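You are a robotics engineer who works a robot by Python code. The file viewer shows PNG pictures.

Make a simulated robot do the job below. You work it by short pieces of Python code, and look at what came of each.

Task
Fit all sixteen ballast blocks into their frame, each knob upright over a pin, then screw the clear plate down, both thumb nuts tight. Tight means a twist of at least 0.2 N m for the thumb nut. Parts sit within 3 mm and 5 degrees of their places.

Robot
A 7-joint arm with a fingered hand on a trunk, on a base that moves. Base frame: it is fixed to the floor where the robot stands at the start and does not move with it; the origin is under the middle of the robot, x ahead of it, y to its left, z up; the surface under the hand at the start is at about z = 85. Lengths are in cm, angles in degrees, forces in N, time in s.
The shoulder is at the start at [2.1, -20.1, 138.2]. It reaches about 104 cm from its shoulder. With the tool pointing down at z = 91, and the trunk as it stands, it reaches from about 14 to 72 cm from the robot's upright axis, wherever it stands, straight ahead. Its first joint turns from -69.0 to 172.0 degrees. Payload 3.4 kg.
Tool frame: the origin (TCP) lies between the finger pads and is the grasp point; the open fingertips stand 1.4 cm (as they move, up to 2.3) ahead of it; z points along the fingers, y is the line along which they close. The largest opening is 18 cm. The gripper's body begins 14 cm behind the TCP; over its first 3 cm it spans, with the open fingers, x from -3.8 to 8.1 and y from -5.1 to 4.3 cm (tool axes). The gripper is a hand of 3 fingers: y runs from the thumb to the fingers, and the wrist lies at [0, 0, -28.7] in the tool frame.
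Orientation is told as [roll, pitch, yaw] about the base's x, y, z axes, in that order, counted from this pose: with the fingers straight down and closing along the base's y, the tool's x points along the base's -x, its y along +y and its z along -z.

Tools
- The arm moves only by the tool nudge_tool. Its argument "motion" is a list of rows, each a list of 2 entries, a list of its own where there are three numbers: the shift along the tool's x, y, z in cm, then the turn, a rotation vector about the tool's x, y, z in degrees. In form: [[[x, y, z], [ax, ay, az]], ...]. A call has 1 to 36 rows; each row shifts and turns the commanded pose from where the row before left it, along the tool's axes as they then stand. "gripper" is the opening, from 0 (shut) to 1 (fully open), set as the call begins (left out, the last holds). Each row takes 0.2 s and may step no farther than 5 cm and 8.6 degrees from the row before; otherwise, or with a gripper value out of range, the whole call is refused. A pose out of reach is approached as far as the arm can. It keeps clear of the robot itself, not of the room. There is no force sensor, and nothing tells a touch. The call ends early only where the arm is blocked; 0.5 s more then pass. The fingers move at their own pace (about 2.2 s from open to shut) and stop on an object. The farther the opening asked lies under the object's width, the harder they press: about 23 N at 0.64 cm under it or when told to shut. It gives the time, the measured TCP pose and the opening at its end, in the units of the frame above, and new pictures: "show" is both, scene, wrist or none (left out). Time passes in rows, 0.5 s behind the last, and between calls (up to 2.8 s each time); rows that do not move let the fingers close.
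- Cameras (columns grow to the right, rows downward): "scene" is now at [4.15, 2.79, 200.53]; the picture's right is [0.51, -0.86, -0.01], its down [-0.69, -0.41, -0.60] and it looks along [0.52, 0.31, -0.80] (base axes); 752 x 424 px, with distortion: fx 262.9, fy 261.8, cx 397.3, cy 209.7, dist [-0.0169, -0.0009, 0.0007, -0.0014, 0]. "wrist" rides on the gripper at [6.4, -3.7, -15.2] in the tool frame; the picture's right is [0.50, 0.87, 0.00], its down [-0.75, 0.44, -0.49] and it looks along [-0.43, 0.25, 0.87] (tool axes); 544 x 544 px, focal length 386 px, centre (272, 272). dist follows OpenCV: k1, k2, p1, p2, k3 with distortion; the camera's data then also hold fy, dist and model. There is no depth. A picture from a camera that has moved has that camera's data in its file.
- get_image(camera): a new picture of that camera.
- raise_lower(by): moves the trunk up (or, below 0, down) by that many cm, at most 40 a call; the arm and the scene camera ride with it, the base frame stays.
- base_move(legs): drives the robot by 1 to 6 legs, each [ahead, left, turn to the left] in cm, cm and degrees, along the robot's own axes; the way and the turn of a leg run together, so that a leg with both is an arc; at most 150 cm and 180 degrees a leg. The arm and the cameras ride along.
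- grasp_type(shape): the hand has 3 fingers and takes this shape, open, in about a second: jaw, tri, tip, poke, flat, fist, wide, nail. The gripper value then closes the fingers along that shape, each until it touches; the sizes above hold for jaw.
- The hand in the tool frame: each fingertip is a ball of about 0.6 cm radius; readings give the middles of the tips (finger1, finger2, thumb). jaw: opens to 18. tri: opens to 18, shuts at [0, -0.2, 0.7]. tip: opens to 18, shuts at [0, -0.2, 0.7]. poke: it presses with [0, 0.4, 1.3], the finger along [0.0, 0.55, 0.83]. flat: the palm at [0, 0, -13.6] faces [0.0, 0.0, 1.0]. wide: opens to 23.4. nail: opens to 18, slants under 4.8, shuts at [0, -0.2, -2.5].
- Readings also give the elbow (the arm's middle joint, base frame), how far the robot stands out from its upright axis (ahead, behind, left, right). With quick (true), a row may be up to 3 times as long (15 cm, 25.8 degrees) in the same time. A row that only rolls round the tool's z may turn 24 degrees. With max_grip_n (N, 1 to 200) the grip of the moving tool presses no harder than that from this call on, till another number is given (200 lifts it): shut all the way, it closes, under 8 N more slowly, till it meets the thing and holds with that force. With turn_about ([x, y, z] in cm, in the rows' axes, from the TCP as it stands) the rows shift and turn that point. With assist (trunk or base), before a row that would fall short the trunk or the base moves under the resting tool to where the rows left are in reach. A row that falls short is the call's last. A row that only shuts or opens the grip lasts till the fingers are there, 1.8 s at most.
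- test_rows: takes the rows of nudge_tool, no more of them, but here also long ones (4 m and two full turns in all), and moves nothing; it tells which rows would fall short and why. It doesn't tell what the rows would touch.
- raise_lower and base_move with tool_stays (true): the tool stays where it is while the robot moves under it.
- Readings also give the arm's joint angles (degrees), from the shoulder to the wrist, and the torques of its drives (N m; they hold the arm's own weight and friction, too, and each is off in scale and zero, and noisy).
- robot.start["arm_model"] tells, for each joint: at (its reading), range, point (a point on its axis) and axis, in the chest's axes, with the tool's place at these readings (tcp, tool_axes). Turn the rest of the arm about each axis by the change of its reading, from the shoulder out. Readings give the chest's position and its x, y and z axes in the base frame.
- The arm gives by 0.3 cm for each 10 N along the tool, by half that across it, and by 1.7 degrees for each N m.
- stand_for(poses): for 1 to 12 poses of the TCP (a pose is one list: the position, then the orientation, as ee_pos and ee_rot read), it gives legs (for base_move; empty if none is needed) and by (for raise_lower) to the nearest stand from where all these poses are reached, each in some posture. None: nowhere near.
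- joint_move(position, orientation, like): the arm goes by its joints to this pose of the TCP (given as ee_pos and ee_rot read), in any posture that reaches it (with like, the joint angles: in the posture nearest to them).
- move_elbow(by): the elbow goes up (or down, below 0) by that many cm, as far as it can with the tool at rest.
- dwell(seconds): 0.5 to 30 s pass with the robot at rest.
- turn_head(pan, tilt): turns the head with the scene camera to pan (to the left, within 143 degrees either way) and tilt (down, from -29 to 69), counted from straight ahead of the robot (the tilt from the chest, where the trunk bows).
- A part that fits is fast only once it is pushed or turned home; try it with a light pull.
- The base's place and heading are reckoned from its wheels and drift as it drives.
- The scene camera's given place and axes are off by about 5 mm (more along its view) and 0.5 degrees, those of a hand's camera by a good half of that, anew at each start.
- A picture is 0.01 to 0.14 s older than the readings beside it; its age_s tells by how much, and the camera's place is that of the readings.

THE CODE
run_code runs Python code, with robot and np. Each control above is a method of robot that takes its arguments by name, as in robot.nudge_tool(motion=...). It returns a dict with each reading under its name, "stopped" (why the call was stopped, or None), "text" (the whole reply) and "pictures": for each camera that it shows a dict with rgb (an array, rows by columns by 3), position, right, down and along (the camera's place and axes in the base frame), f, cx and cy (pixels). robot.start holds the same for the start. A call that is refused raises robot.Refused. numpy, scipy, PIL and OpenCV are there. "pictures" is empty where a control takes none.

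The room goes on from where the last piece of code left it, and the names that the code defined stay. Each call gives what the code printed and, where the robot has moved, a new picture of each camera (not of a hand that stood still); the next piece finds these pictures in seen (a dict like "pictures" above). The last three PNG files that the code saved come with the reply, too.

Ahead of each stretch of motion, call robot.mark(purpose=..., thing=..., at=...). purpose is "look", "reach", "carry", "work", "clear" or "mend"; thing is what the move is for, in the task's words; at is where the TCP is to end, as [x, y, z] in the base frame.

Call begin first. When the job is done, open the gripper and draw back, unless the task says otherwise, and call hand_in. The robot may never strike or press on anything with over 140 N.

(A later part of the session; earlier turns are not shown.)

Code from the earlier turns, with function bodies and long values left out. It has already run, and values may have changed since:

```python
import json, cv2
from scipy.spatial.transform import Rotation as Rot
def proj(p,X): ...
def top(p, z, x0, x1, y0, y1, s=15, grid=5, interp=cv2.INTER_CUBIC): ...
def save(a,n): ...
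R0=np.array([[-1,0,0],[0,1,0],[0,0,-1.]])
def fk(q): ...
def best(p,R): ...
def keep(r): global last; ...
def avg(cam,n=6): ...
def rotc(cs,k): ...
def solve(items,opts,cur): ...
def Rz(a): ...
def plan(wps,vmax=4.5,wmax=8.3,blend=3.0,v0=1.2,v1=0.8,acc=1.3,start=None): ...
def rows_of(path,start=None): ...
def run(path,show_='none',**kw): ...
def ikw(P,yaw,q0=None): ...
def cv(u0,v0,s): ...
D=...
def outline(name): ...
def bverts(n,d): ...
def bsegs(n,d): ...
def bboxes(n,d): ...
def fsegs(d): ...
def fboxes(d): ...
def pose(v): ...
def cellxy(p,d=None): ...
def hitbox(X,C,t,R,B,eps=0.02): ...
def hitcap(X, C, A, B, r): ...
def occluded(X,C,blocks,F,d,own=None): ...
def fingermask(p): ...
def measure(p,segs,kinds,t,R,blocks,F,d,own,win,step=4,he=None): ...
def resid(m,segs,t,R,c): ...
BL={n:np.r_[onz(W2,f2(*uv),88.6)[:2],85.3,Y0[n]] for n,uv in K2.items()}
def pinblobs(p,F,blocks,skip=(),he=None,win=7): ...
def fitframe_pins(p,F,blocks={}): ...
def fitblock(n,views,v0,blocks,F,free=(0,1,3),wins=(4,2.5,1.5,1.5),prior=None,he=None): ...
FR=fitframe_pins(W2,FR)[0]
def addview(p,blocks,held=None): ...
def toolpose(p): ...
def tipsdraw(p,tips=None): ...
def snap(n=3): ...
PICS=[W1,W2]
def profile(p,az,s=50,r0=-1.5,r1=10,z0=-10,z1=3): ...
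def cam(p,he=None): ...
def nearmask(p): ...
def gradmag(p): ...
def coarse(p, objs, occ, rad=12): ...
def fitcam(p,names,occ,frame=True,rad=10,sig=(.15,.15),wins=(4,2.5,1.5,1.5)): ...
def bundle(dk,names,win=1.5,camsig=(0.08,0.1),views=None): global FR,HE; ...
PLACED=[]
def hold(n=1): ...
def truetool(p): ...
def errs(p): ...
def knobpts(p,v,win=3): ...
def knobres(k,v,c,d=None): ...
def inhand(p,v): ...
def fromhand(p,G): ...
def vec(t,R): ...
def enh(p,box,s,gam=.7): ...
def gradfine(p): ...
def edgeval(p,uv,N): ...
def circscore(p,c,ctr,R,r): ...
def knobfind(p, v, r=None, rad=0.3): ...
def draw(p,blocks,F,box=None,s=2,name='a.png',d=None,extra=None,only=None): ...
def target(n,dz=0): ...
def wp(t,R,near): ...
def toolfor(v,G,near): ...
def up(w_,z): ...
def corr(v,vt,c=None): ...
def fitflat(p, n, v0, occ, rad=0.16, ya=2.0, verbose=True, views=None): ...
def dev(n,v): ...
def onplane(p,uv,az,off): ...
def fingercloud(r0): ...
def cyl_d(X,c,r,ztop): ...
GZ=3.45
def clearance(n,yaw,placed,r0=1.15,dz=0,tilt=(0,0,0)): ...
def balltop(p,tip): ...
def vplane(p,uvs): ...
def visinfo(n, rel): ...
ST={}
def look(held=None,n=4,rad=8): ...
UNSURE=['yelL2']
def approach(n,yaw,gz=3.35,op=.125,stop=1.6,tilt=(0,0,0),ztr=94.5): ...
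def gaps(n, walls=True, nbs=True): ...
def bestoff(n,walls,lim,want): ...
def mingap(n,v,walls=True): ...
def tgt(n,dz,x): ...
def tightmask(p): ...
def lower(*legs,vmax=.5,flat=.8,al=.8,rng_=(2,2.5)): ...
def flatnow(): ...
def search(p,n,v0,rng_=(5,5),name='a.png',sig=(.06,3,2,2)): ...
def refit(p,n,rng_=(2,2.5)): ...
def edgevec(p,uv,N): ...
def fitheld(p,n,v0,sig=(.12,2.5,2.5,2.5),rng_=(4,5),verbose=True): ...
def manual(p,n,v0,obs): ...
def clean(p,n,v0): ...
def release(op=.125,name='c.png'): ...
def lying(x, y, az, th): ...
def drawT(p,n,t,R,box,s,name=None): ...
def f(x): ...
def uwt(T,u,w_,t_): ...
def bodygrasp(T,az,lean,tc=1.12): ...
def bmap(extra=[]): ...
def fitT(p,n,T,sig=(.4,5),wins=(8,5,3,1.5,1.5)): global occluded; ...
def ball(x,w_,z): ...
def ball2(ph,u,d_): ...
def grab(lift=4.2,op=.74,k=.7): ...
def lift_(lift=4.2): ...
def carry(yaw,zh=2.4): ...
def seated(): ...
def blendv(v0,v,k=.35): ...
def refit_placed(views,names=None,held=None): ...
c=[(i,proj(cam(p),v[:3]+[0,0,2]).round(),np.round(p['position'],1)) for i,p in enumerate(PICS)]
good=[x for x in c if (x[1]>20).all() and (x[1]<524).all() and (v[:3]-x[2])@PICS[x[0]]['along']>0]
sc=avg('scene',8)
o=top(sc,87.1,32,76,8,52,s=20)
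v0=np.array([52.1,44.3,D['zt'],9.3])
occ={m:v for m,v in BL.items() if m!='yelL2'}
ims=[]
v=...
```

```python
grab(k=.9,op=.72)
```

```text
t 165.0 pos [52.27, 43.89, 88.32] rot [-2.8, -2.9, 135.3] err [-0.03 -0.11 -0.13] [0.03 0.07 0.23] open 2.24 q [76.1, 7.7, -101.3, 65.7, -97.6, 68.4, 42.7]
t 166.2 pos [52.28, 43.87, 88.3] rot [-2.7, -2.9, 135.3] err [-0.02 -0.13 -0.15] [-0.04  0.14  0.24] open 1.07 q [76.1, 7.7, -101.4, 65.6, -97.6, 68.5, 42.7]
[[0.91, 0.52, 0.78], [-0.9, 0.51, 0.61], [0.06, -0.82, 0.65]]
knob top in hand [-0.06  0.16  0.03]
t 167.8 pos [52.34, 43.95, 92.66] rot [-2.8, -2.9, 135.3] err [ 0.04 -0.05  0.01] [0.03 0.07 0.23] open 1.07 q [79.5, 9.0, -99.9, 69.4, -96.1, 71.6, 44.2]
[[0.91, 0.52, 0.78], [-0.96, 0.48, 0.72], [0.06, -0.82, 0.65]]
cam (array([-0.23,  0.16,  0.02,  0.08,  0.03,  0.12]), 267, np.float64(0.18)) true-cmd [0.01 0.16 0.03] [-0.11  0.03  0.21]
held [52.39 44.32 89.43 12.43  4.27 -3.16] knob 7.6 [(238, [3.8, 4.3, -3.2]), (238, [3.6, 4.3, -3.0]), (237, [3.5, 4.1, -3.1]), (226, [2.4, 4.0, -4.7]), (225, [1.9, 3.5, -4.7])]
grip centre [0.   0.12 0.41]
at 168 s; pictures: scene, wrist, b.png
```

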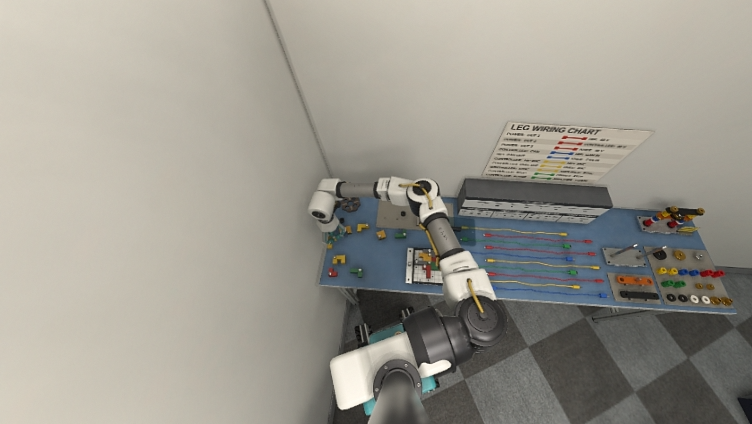

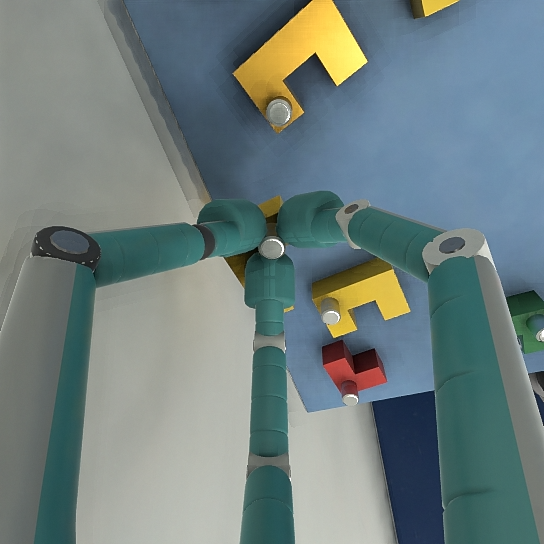

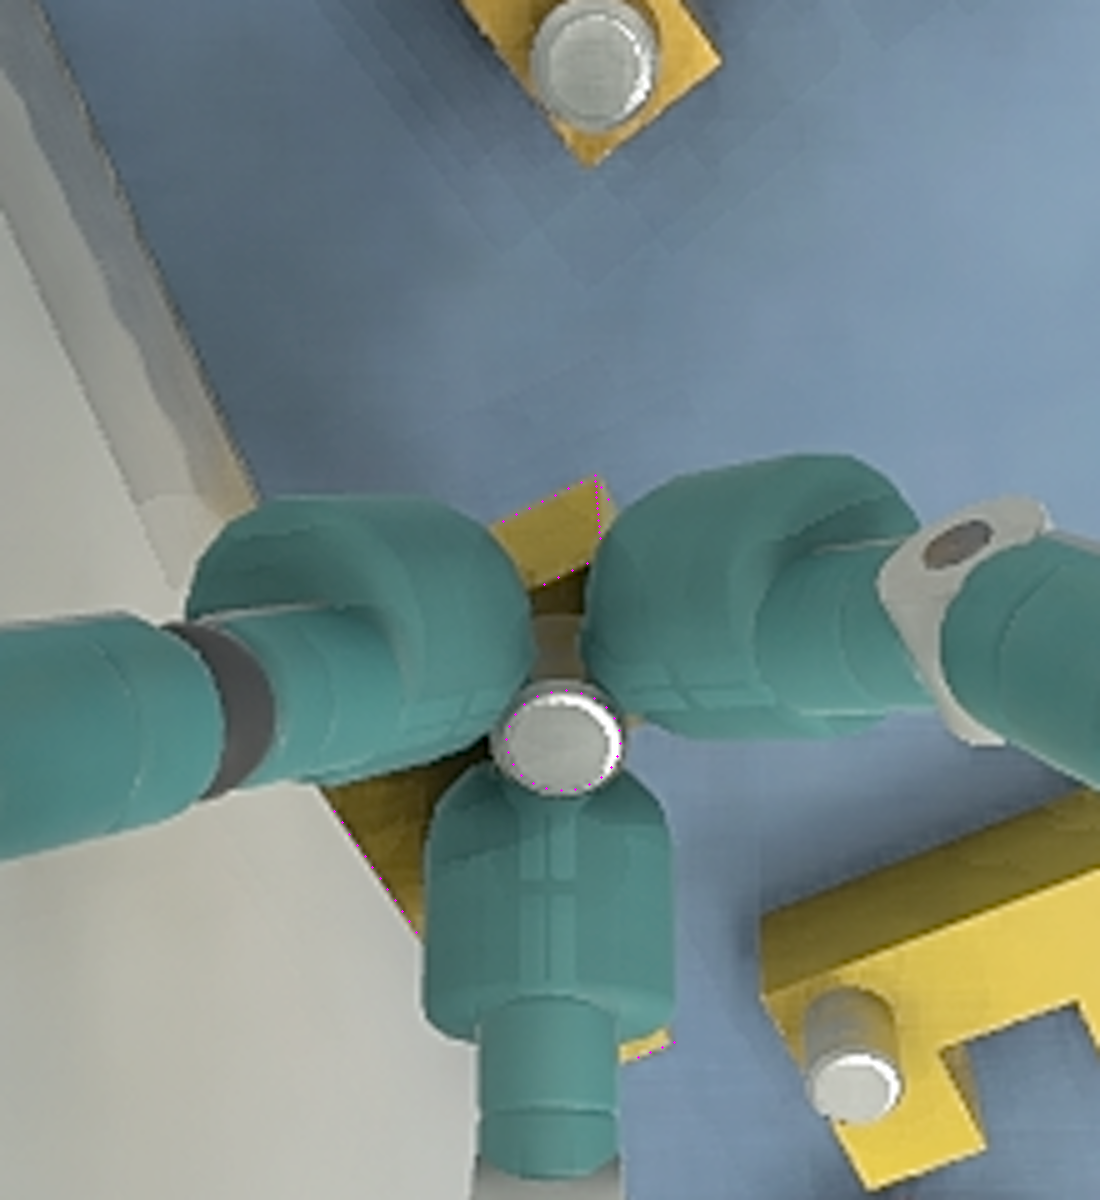

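```python
carry(40)
```

```text
entry [ 0.14 -0.15 -0.05] 0.185 final [ 0.02 -0.02  0.09] 0.06
hand (array([52.94, -6.33, 91.62]), np.float64(37.40321780632906), array([ 3.23, -0.06,  0.  ])) finger room 1.58
t 172.2 pos [53.22, -6.25, 91.58] rot [2.4, -1.6, 37.4] err [ 0.28  0.08 -0.04] [-0.35  0.24  0.04] open 0.98 q [77.0, 85.0, -105.5, 120.4, -105.3, 63.8, 118.5]
[[0.83, 0.54, 0.74], [-0.96, 0.48, 0.72], [0.06, -0.82, 0.65]]
cam (array([-0.07,  0.03,  0.03, -0.01,  0.  ,  0.06]), 739, np.float64(0.25)) true-cmd [0.19 0.11 0.03] [-0.33  0.32  0.  ]
pred [ 0.31 -0.07  2.43 -0.04 -0.33  0.32]
held [ 53.    -6.19  88.42 -87.36  -1.29   1.48] knob 6.2 [(194, [-2.1, -1.0, 1.2]), (194, [-2.1, -1.0, 1.2]), (193, [-1.4, -1.0, 0.8]), (191, [-1.4, -0.6, 0.9]), (187, [-0.9, -1.0, 1.0])]
dev [ 0.28 -0.13  2.45 -2.14 -1.29  1.49] {'greyS': 0.3, 'wall': -0.346, 'redS': 0.153, 'greyL': 0.259} grip centre [-0.01  0.1   0.39]
use [ 0.28 -0.12  2.44 -1.82 -1.15  1.31] {'greyS': 0.311, 'wall': -0.327, 'redS': 0.149, 'greyL': 0.246}
at 172 s; pictures: scene, wrist, a.png
```

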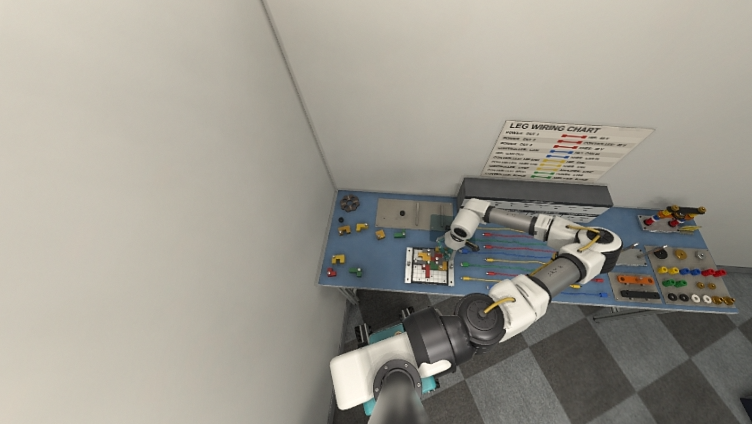

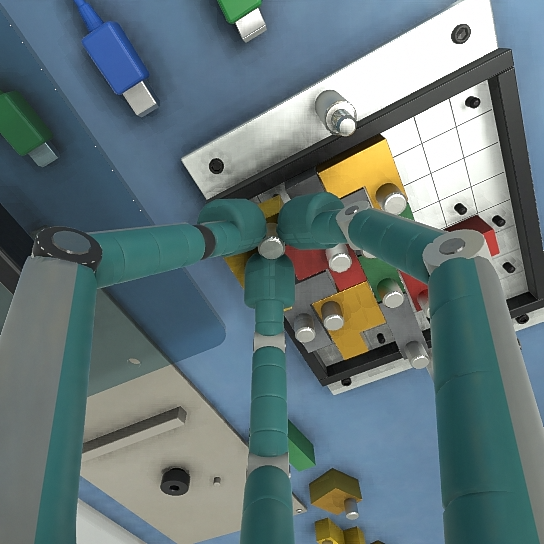

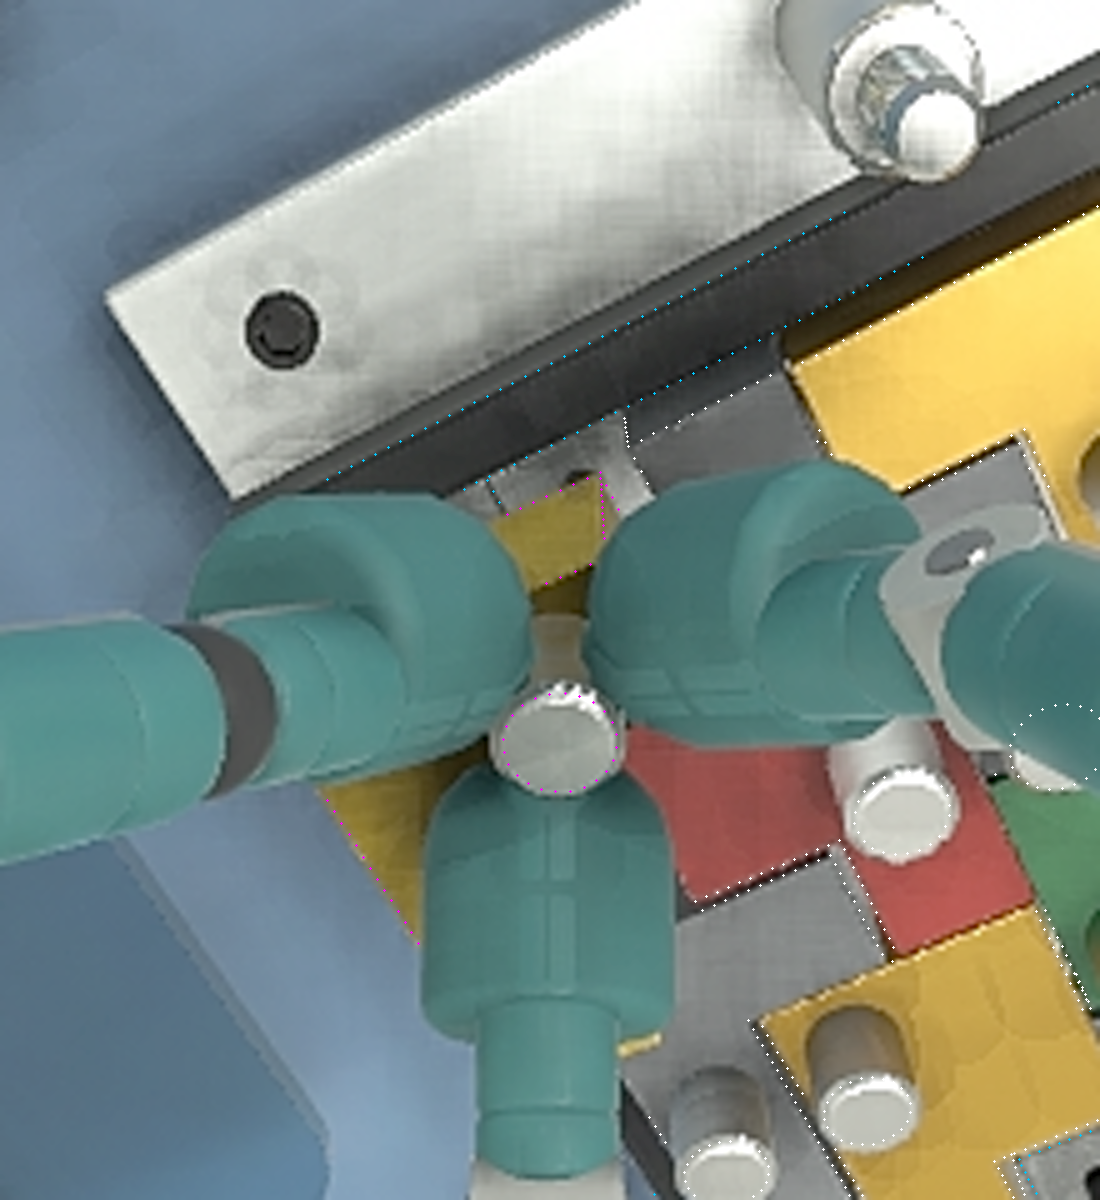

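```python
x,x2=ST['x'],ST['x2']
lower((2.15,x),(1.7,x),(1.3,x2),al=.7,vmax=.4,flat=1.2)
```

```text
t 173.6 pos [52.66, -6.26, 90.45] rot [2.7, -3.5, 39.5] err [ 0.    0.03 -0.03] [-0.11  0.22  0.24] open 0.98 q [75.5, 85.6, -106.3, 120.9, -107.5, 60.3, 117.1]
cam (array([-0.06,  0.07, -0.06,  0.01, -0.05,  0.1 ]), 663, np.float64(0.3)) true-cmd [ 0.11  0.1  -0.01] [-0.14  0.43  0.24]
pred [-0.    0.01  1.26  0.33  0.21  0.13]
held [ 52.6   -6.11  87.24 -82.69  -0.48   2.19] knob 6.2 [(112, [2.2, -0.7, 2.1]), (111, [1.9, -0.1, 2.9]), (111, [1.4, 0.0, 2.7]), (101, [-0.3, -0.2, -0.0]), (101, [-0.4, -0.2, -0.1])]
dev [-0.12 -0.01  1.26  2.54 -0.48  2.19] {'greyS': -0.1, 'wall': 0.048, 'redS': -0.195, 'greyL': -0.013} grip centre [-0.    0.11  0.39]
use [-0.1  -0.01  1.26  2.21 -0.37  1.88] {'greyS': -0.079, 'wall': 0.055, 'redS': -0.152, 'greyL': -0.001}
at 174 s; pictures: scene, wrist, a.png
```

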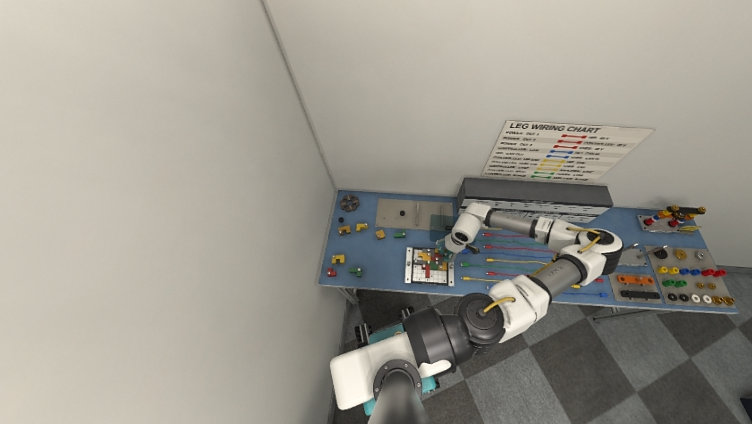

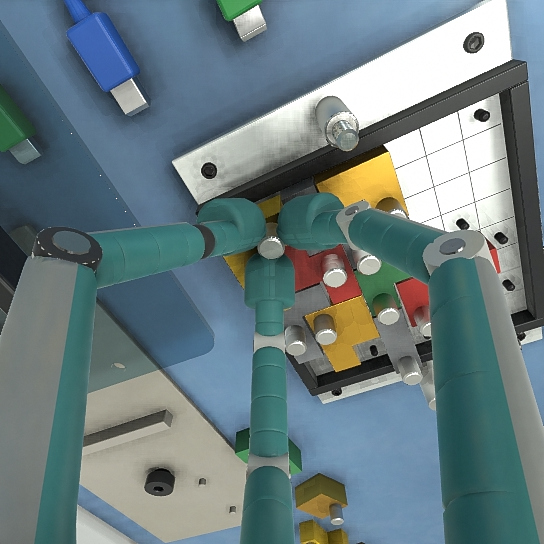

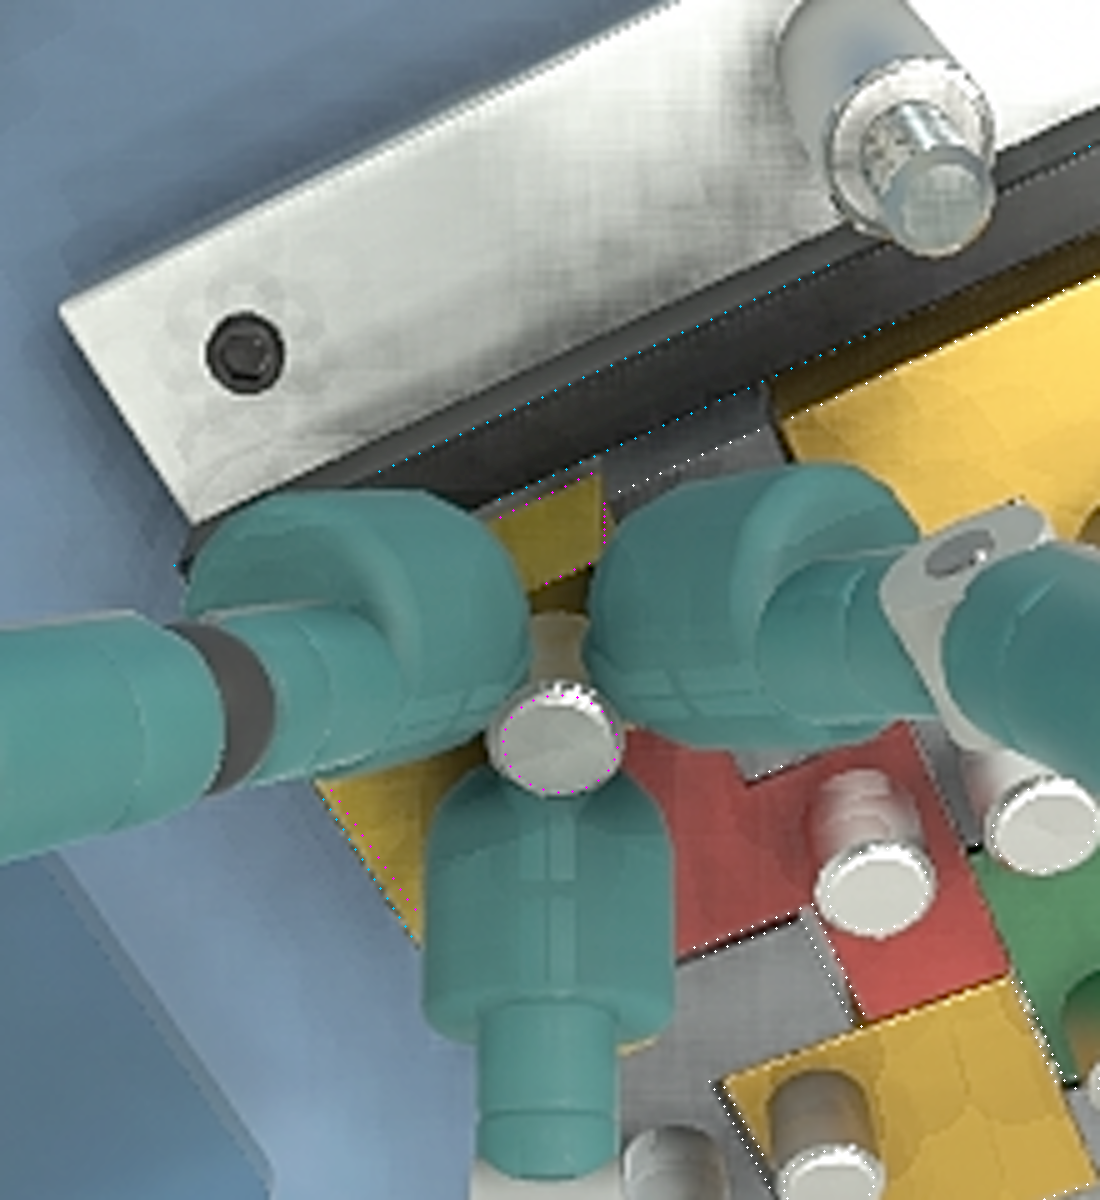

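```python
p=ST['p']; n='yelL2'
def fromdev(n,d_):
    t=target(n); return np.r_[t[:3]+Rz(FR[3])@d_[:3],t[3]+d_[3],d_[4:]]
ims=[]
for d_ in ([0,0.01,1.26,.33,.21,.13],[0.0,0.0,1.26,-.6,0,.3]):
    ims.append(draw(p,{n:fromdev(n,np.array(d_))},FR,(215,305,185,320),8,None))
save(np.hstack(ims),'a.png')
```

```text
at 174 s; pictures: a.png
```

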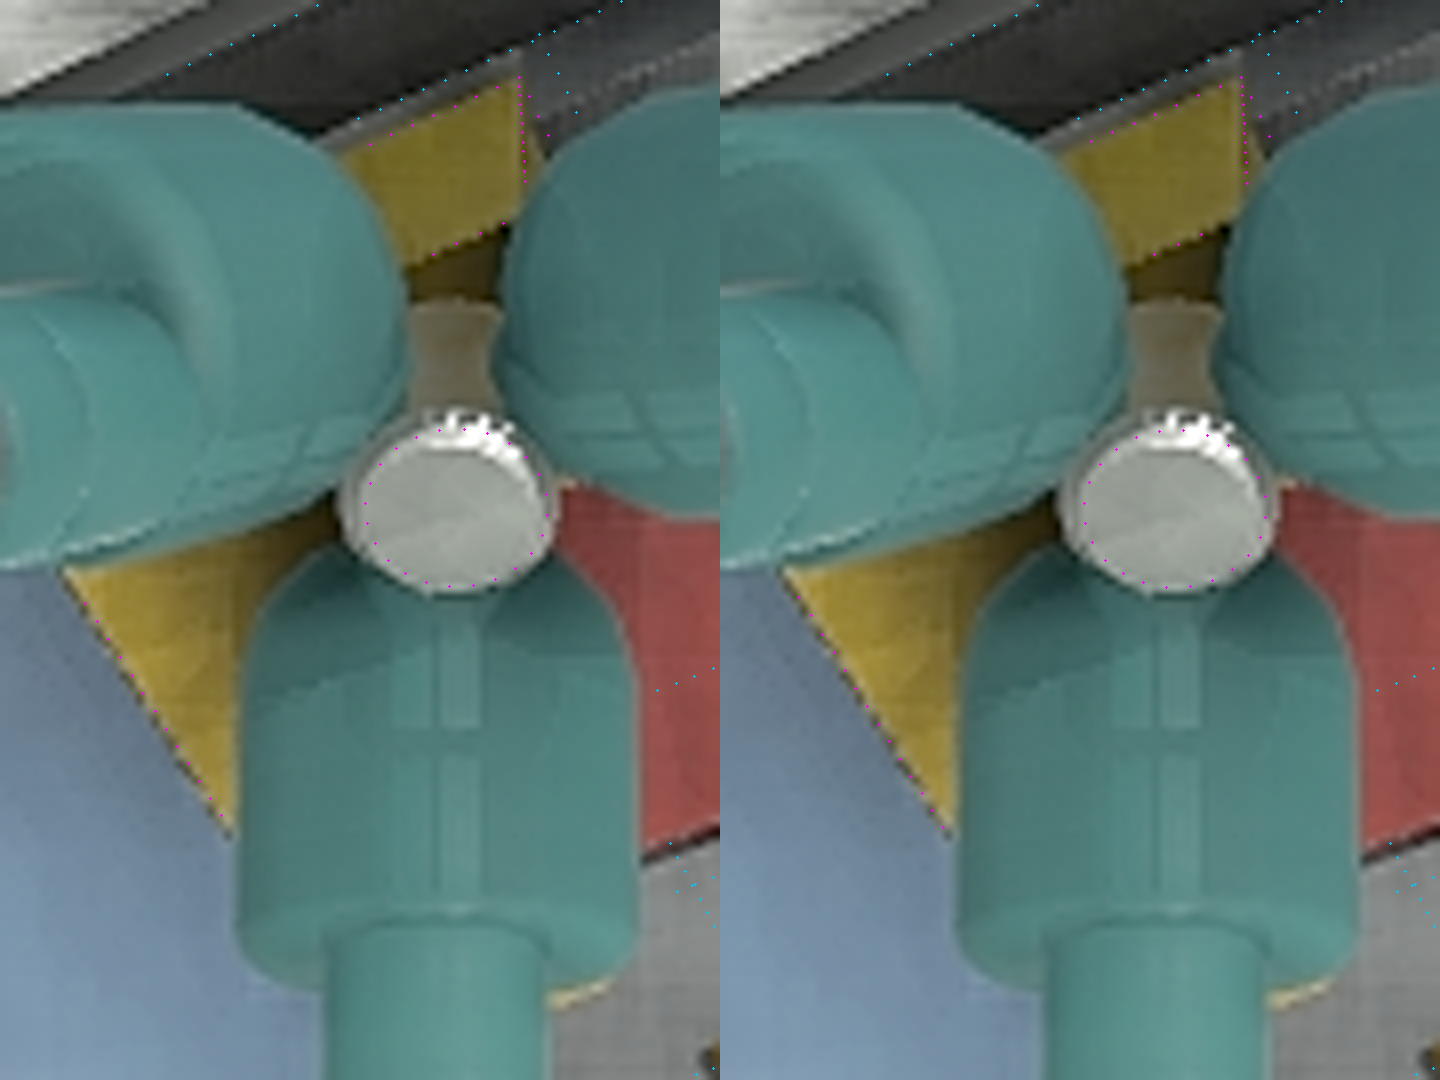

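```python
def setv(d_):
    n=ST['n']; v=fromdev(n,np.array(d_,float)); ST['v']=v; ST['G']=inhand(ST['p'],v); print(mingap(n,v))
setv([0.02,0.01,1.26,0,0,0.1])
lower((1.05,x2),(.03,x2),al=.9,rng_=(1,1.25)); seated()
```

```text
{'greyS': 0.072, 'wall': 0.075, 'redS': 0.029, 'greyL': 0.081}
t 174.8 pos [52.68, -6.4, 89.23] rot [2.8, -3.4, 39.6] err [ 0.01 -0.08 -0.02] [-0.1   0.36  0.25] open 0.99 q [77.3, 84.3, -110.4, 119.5, -108.4, 58.1, 117.6]
cam (array([-0.14,  0.01,  0.01, -0.12, -0.03,  0.07]), 607, np.float64(0.31)) true-cmd [0.15 0.08 0.02] [-0.1   0.43  0.1 ]
pred [ 0.07 -0.04  0.06 -0.05  0.04  0.1 ]
held [ 52.76  -6.04  86.04 -84.37   1.8    0.33] knob 6.3 [(165, [0.9, 1.8, 0.2]), (165, [0.9, 1.8, 0.1]), (157, [-0.8, -1.5, 0.1]), (156, [-0.0, -0.0, 0.2]), (156, [-0.0, -0.0, 0.2])]
dev [0.05 0.04 0.07 0.86 1.79 0.33] {'greyS': 0.092, 'wall': 0.03, 'redS': -0.013, 'greyL': 0.012} grip centre [-0.02  0.09  0.39]
use [ 0.06 -0.01  0.07  0.27  0.65  0.18] {'greyS': 0.109, 'wall': 0.03, 'redS': 0.045, 'greyL': 0.088}
seated
at 175 s; pictures: scene, wrist, a.png
```

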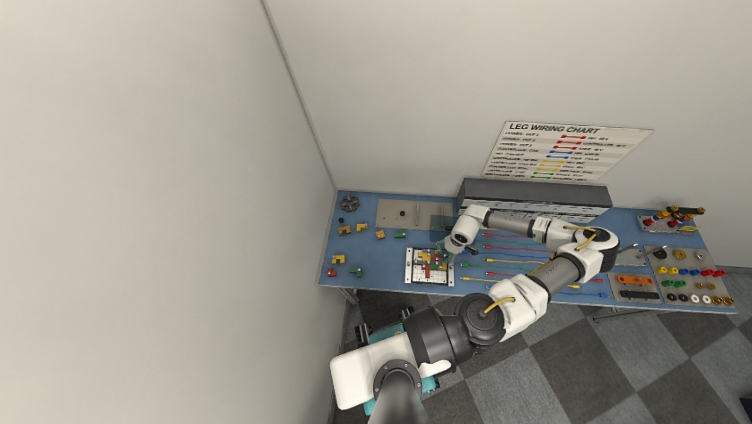

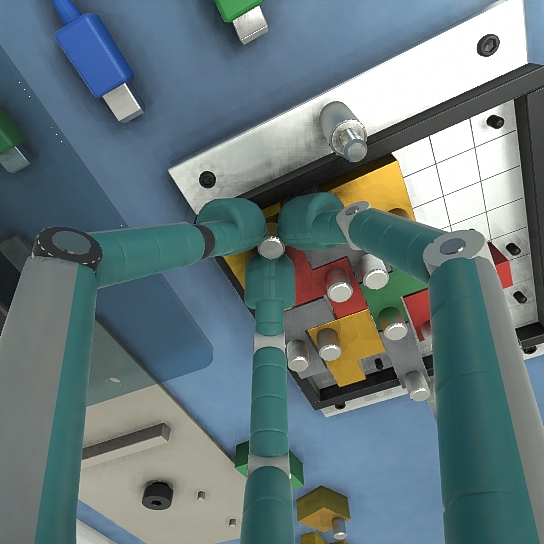

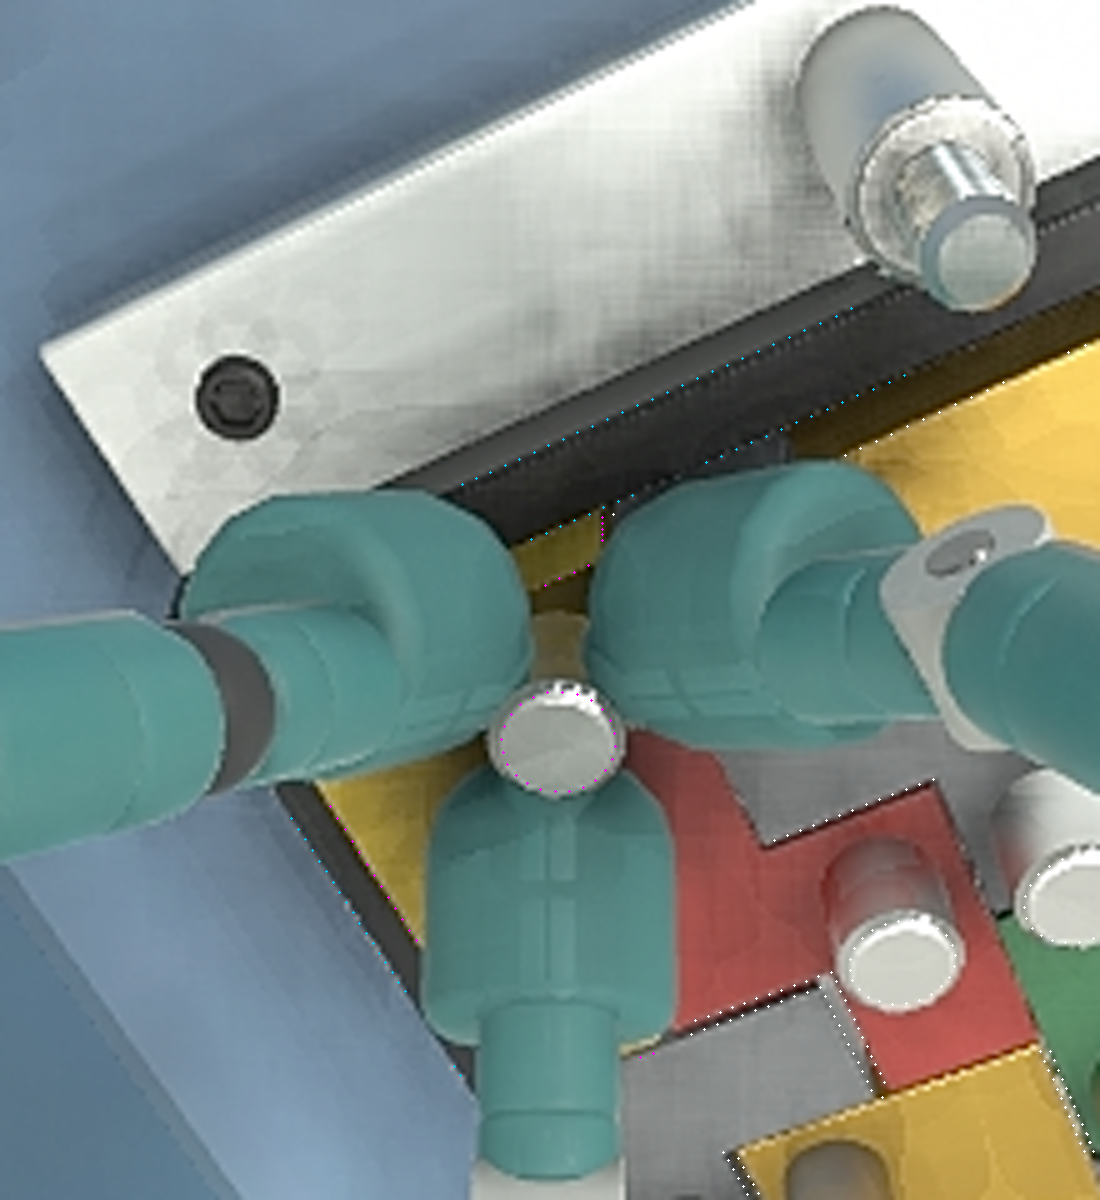

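```python
release(op=.125)
approach('yelU',132,gz=3.35,tilt=(2,0,0))
```

```text
flat [ 0.07 -0.01  0.    0.26] 27 {'greyS': 0.115, 'wall': 0.024, 'redS': 0.048, 'greyL': 0.092}
t 176.4 pos [52.63, -6.38, 89.27] rot [2.8, -3.5, 39.5] err [-0.04 -0.06  0.02] [-0.04  0.28  0.15] open 2.19 q [77.2, 84.4, -110.4, 119.5, -108.4, 58.0, 117.6]
cam (array([-0.04,  0.06, -0.01, -0.05,  0.02,  0.09]), 608, np.float64(0.31)) true-cmd [0.1  0.1  0.05] [-0.03  0.4   0.12]
placed [ 0.01 -0.08  0.   -0.77] 65 {'greyS': 0.057, 'wall': -0.017, 'redS': 0.12, 'greyL': 0.184}
t 180.4 pos [44.84, 42.45, 90.09] rot [-1.3, -1.5, 132.2] err [ 0.11 -0.13 -0.04] [-0.02  0.04  0.18] open 2.23 q [78.7, 6.9, -103.4, 78.0, -99.0, 71.5, 59.1]
cam (array([-0.27,  0.03, -0.03, -0.33,  0.18,  0.15]), 189, np.float64(0.14)) true-cmd [ 0.02  0.04 -0.07] [-0.22  0.4   0.09]
block moved by [-0.01  0.01  0.    0.19] 198
to go [-0.03 -0.03 -1.53]
at 180 s; pictures: scene, wrist, c.png, a.png
```

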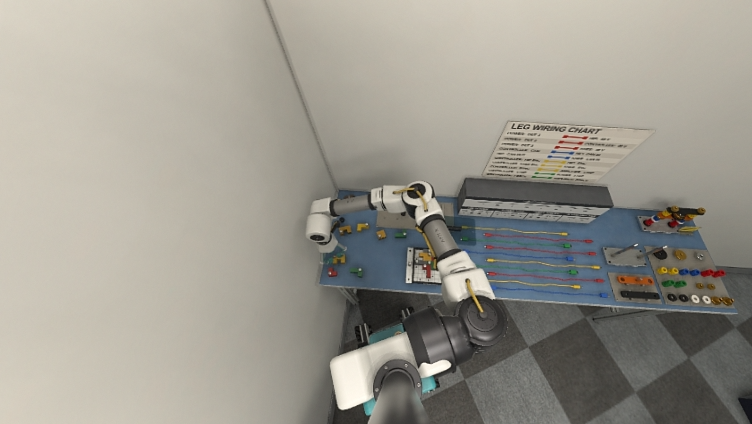

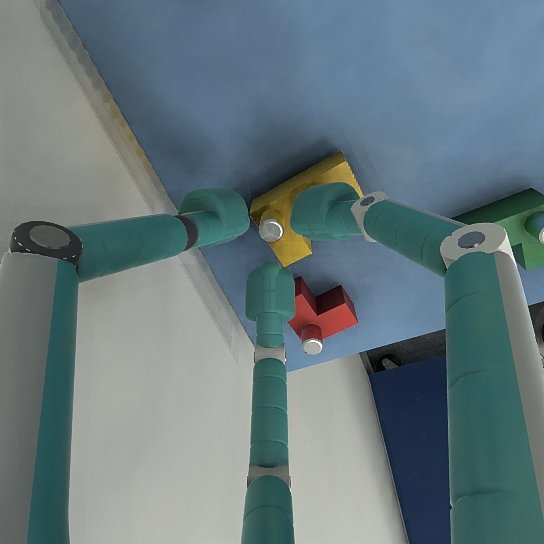

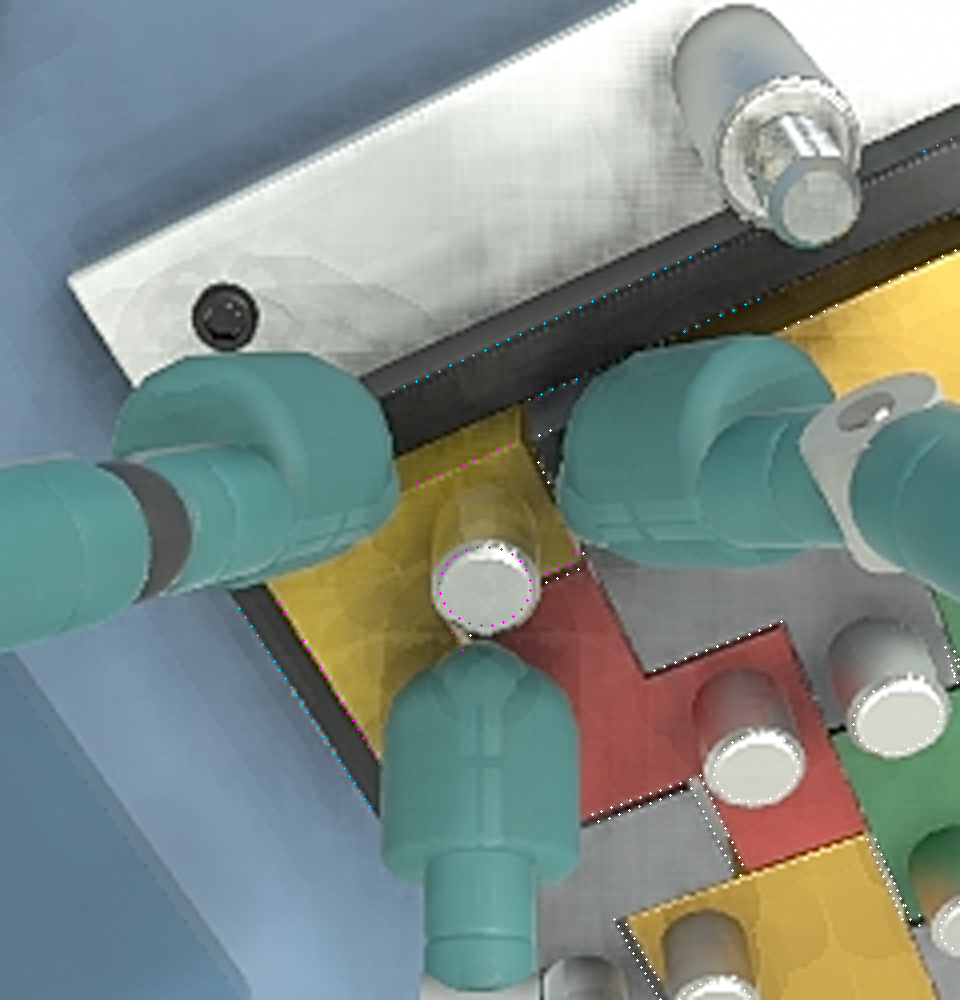

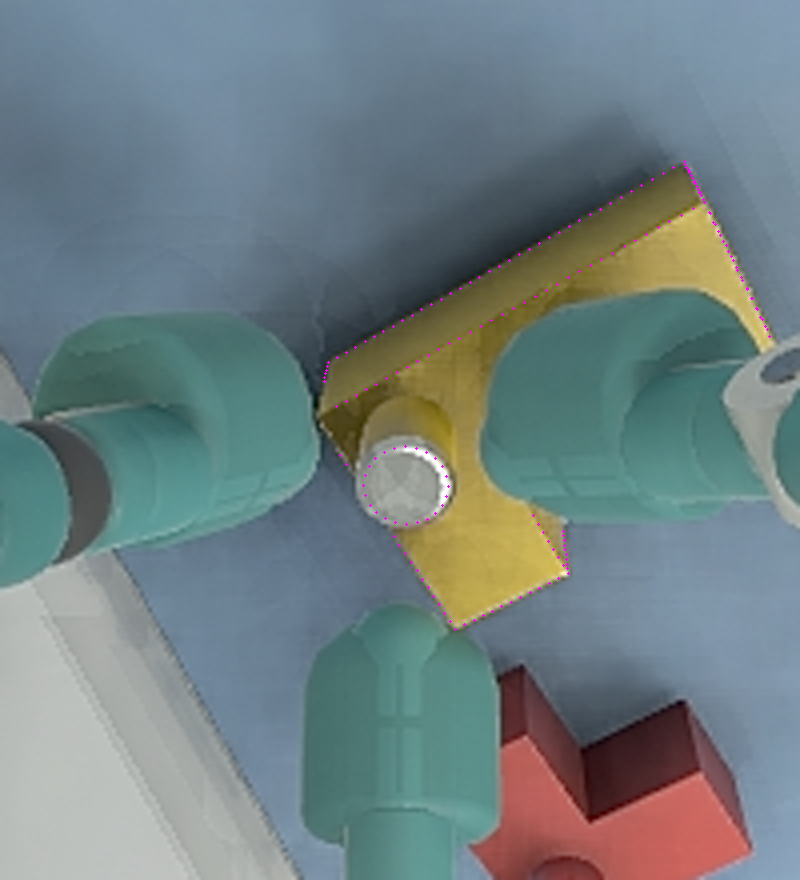

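```python
grab(k=.8,op=.68)
```

```text
t 181.6 pos [44.81, 42.53, 88.7] rot [-1.3, -1.5, 132.2] err [ 0.1  -0.02  0.1 ] [-0.02  0.04  0.18] open 2.23 q [77.4, 6.3, -103.9, 76.5, -99.7, 70.5, 58.6]
t 183.1 pos [44.83, 42.54, 88.66] rot [-1.3, -1.5, 132.2] err [ 0.12 -0.01  0.06] [-0.02  0.04  0.18] open 1.13 q [77.4, 6.3, -103.9, 76.4, -99.7, 70.5, 58.6]
[[0.99, 0.57, 0.62], [-0.77, 0.5, 0.53], [0.06, -0.8, 0.62]]
knob top in hand [0.13 0.18 0.03]
t 184.6 pos [44.62, 42.57, 92.85] rot [-1.5, -1.6, 132.0] err [-0.09  0.02  0.05] [ 0.19 -0.04 -0.02] open 1.14 q [80.7, 7.4, -102.0, 79.9, -97.7, 73.5, 59.9]
[[0.99, 0.57, 0.62], [-0.77, 0.5, 0.53], [0.03, -0.67, 0.51]]
cam (array([-0.02, -0.09, -0.02, -0.21, -0.08,  0.13]), 113, np.float64(0.1)) true-cmd [0.01 0.2  0.05] [ 0.03  0.29 -0.08]
held [44.8  42.97 89.45 14.45  9.22 -4.22] knob 8.5 [(604, [1.8, 9.2, -4.2]), (603, [1.7, 9.1, -4.5]), (597, [1.6, 9.7, -4.7]), (577, [2.4, 7.6, -3.5]), (457, [3.8, 4.1, -5.5])]
grip centre [0.11 0.26 0.58]
at 185 s; pictures: scene, wrist, b.png
```

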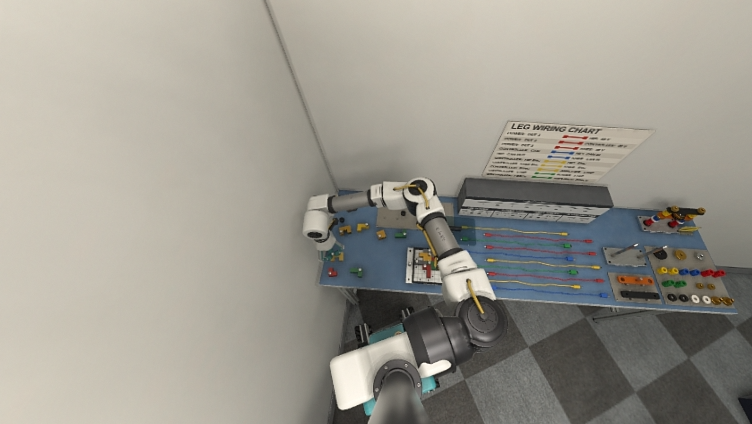

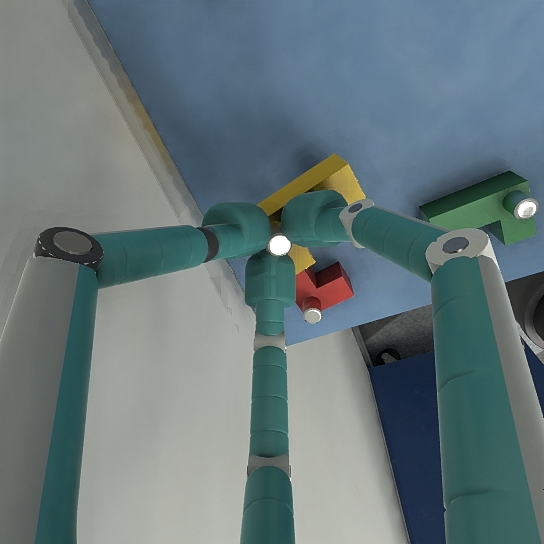

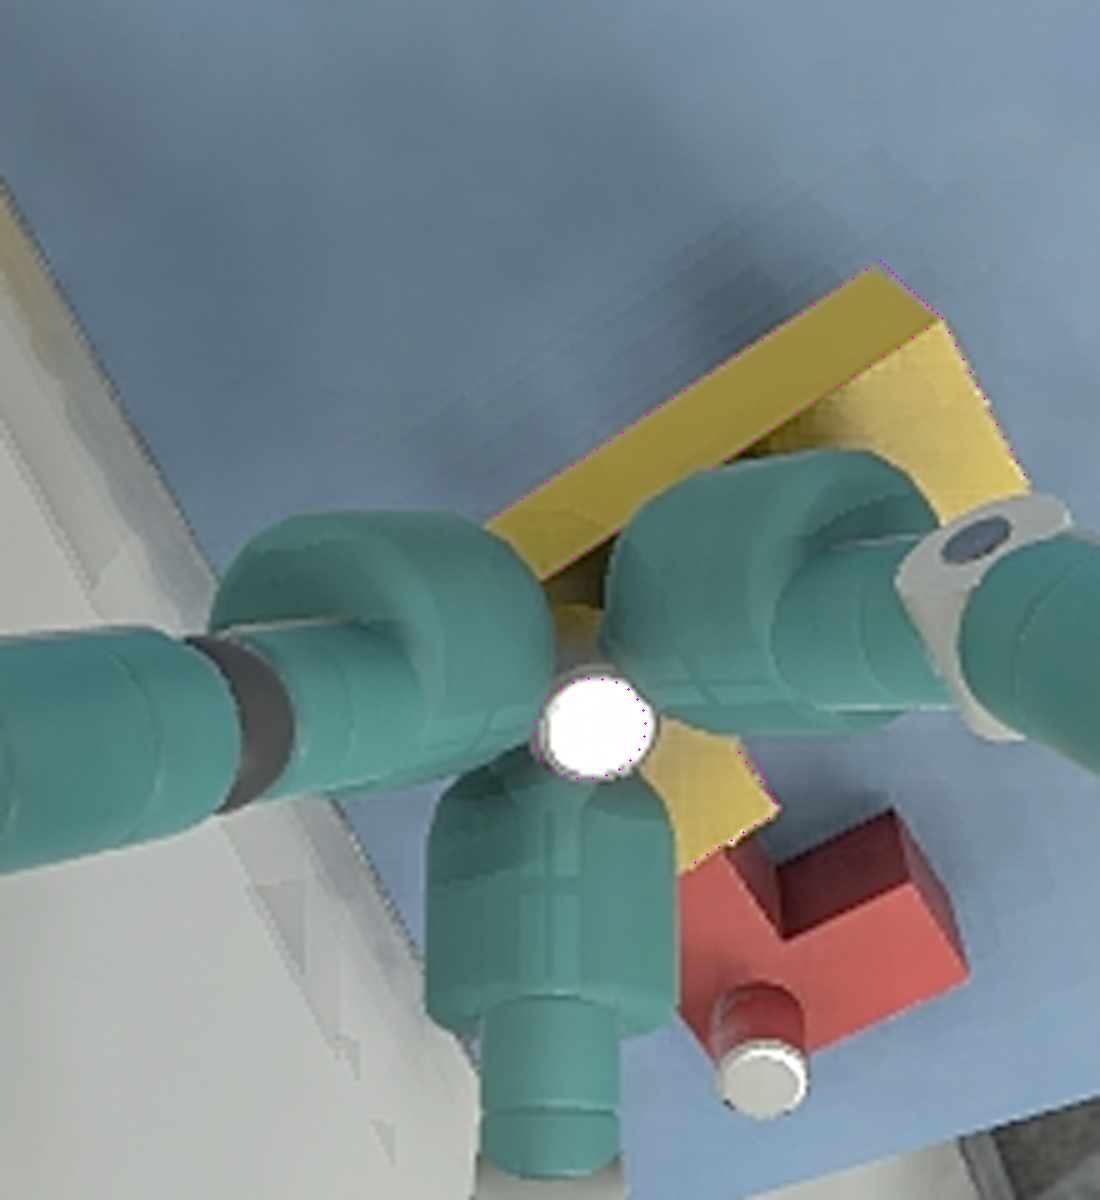

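```python
n='yelU'; x,g=bestoff(n,False,.16,.17); x2,g2=bestoff(n,True,.07,.1); print(x,g,x2,g2)
h=toolfor(tgt(n,0,x2),ST['G'],215); print(h, target(n))
for r0 in (1.12,1.25,1.35): print(r0,clearance(n,h[1],PLACED,r0,ST['gz']-3.3,h[2]), clearance(n,h[1],PLACED,r0,ST['gz']-3.3,(0,0,0)))
print(GZ)
p=snap(3); p['dv']=ST['p']['dv']; tightmask(p); v=fitheld(p,n,fromhand(p,ST['G']),rng_=(1,1.25))
```

```text
[ 0.05  0.01 -0.  ] 0.058013923038800715 [ 0.04 -0.01  0.03] 0.054246037179566504
(array([49.6 ,  6.58, 89.35]), np.float64(212.1760132476761), array([-5.65, -6.33,  0.  ])) [49.86  6.37 85.97 94.77]
1.12 -0.15054748600755374 -0.08994136914375672
1.25 -0.15719317054113477 -0.021649192963896224
1.35 -0.18147608250481623 0.029882019014880985
3.45
held [44.8  42.99 89.48 14.28 10.16 -4.1 ] knob 8.7 [(627, [-0.2, 0.9, 0.1]), (626, [-0.2, 0.8, 0.1]), (626, [-0.2, 0.8, 0.1]), (626, [-0.2, 1.1, 0.0]), (626, [-0.1, 0.8, 0.2])]
at 185 s; pictures: none, as the robot has not moved
```

```python
def clr(n,h,r0=1.12,placed=None,ctr=None):
    # per finger / obstacle clearance, hand pose h=(p,yaw,tilt); fingers centred on the knob
    R=Rot.from_rotvec(h[2],degrees=True).as_matrix()@Rz(h[1])@R0
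    C=fingercloud(r0)-[0,0,.66]; k=len(C)//3; t,Rf=pose(FR); o={}
    c0=np.array([0,0,.55]) if ctr is None else np.array(ctr)
    X=(C+c0)@R.T+h[0]
    for i,f in enumerate(['f1','f2','th']):
        Y=X[i*k:(i+1)*k]
        for m in (placed or PLACED):
            d_=cyl_d(Y,BL[m] if m in PLACED else target(m),.6,FR[2]+3.36)
            if d_<.5: o[f+'-'+m]=round(d_,2)
        for sg in(1,-1):
            c=t+Rf@[0,sg*D['px'],0]; d_=min(cyl_d(Y,c,.7,FR[2]+3.35),cyl_d(Y,c,.4,FR[2]+4.95))
            if d_<.5: o[f+'-post']=round(d_,2)
        d_=Y[:,2].min()-FR[2]-D['h']
        if d_<.5: o[f+'-top']=round(d_,2)
    return o
G=ST['G']; gc=G[0]+G[1]@[0,0,ST['gz']-.5]; print(gc)
for dz in (0,.2,.4):
  for r0 in (1.1,1.3):
    print(dz,r0,clr(n,toolfor(tgt(n,dz,x2),G,215),r0,ctr=[gc[0],gc[1] if r0<1.2 else 0,.55]))
for fr in (0,.5):
    v=np.r_[tgt(n,0,x2),0,0]; v[4:]=fr*np.array([5.65,6.33]); hh=toolfor(v,G,215); print(fr,hh[1:],clr(n,hh,1.1,ctr=[gc[0],gc[1],.55]))
```

```text
[0.11 0.26 0.58]
0 1.1 {'f1-top': np.float64(0.43), 'f2-greyI': np.float64(-0.11), 'f2-top': np.float64(0.35), 'th-greyI': np.float64(-0.02), 'th-post': np.float64(-0.11), 'th-top': np.float64(0.17)}
0 1.3 {'f1-top': np.float64(0.42), 'f2-greyI': np.float64(-0.22), 'f2-top': np.float64(0.32), 'th-greyI': np.float64(0.29), 'th-post': np.float64(-0.15), 'th-top': np.float64(0.1)}
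0.2 1.1 {'f2-greyI': np.float64(-0.05), 'th-greyI': np.float64(-0.02), 'th-post': np.float64(-0.05), 'th-top': np.float64(0.37)}
0.2 1.3 {'f2-greyI': np.float64(-0.16), 'th-greyI': np.float64(0.29), 'th-post': np.float64(-0.1), 'th-top': np.float64(0.3)}
0.4 1.1 {'f2-greyI': np.float64(0.02), 'th-greyI': np.float64(0.04), 'th-post': np.float64(-0.04)}
0.4 1.3 {'f2-greyI': np.float64(-0.12), 'th-greyI': np.float64(0.29), 'th-post': np.float64(-0.05)}
0 (np.float64(212.1760132476761), array([-5.65, -6.33,  0.  ])) {'f1-top': np.float64(0.43), 'f2-greyI': np.float64(-0.11), 'f2-top': np.float64(0.35), 'th-greyI': np.float64(-0.02), 'th-post': np.float64(-0.11), 'th-top': np.float64(0.17)}
0.5 (np.float64(212.17592178456454), array([-2.82, -3.17,  0.  ])) {'f1-top': np.float64(0.37), 'f2-greyI': np.float64(0.11), 'f2-top': np.float64(0.33), 'th-greyI': np.float64(-0.05), 'th-post': np.float64(0.06), 'th-top': np.float64(0.23)}
at 185 s; pictures: none, as the robot has not moved
```

```python
ST['G']=inhand(p,v)
carry(215,zh=2.5)
```

```text
entry [ 0.05  0.01 -0.  ] 0.058 final [ 0.04 -0.01  0.03] 0.054
hand (array([44.42, 43.05, 93.25]), np.float64(131.92812308795186), array([-0.79, -2.88,  0.  ])) finger room -0.52
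t 186.2 pos [44.3, 43.16, 93.25] rot [-1.5, 2.5, 132.1] err [-0.12  0.11  0.  ] [-0.07  0.1   0.2 ] open 1.14 q [81.9, 3.7, -102.9, 77.7, -98.2, 76.8, 61.6]
[[0.99, 0.57, 0.62], [-0.77, 0.5, 0.53], [0.03, -0.67, 0.51]]
cam (array([-0.12, -0.06,  0.06, -0.22, -0.02,  0.26]), 117, np.float64(0.16)) true-cmd [0.04 0.2  0.04] [-0.19  0.34  0.05]
pred [ 0.1   0.19  2.62  0.04 -0.19  0.34]
held [ -594.65 -2006.66    90.53    93.29     8.71    25.76] knob 1.1 [(-35711, [-1.5, 8.9, 25.4]), (-35896, [-15.3, 8.9, 25.4]), (-36082, [-18.7, 9.0, 25.4]), (-36560, [-1.6, 9.7, 25.5]), (-38341, [-22.0, 8.7, 25.4])]
dev [ -809.8  -1952.41     4.56    -1.49     8.71    25.76] {'greyI': -809.854, 'wall': 9, 'orP': -1952.296, 'greyL': -1952.422} grip centre [1097.3  1845.7     6.84]
use [ -688.32 -1659.52     4.27    -1.26     7.38    21.95] {'greyI': -688.358, 'wall': 9, 'orP': -1659.396, 'greyL': -1659.515}
at 186 s; pictures: scene, wrist, a.png
```

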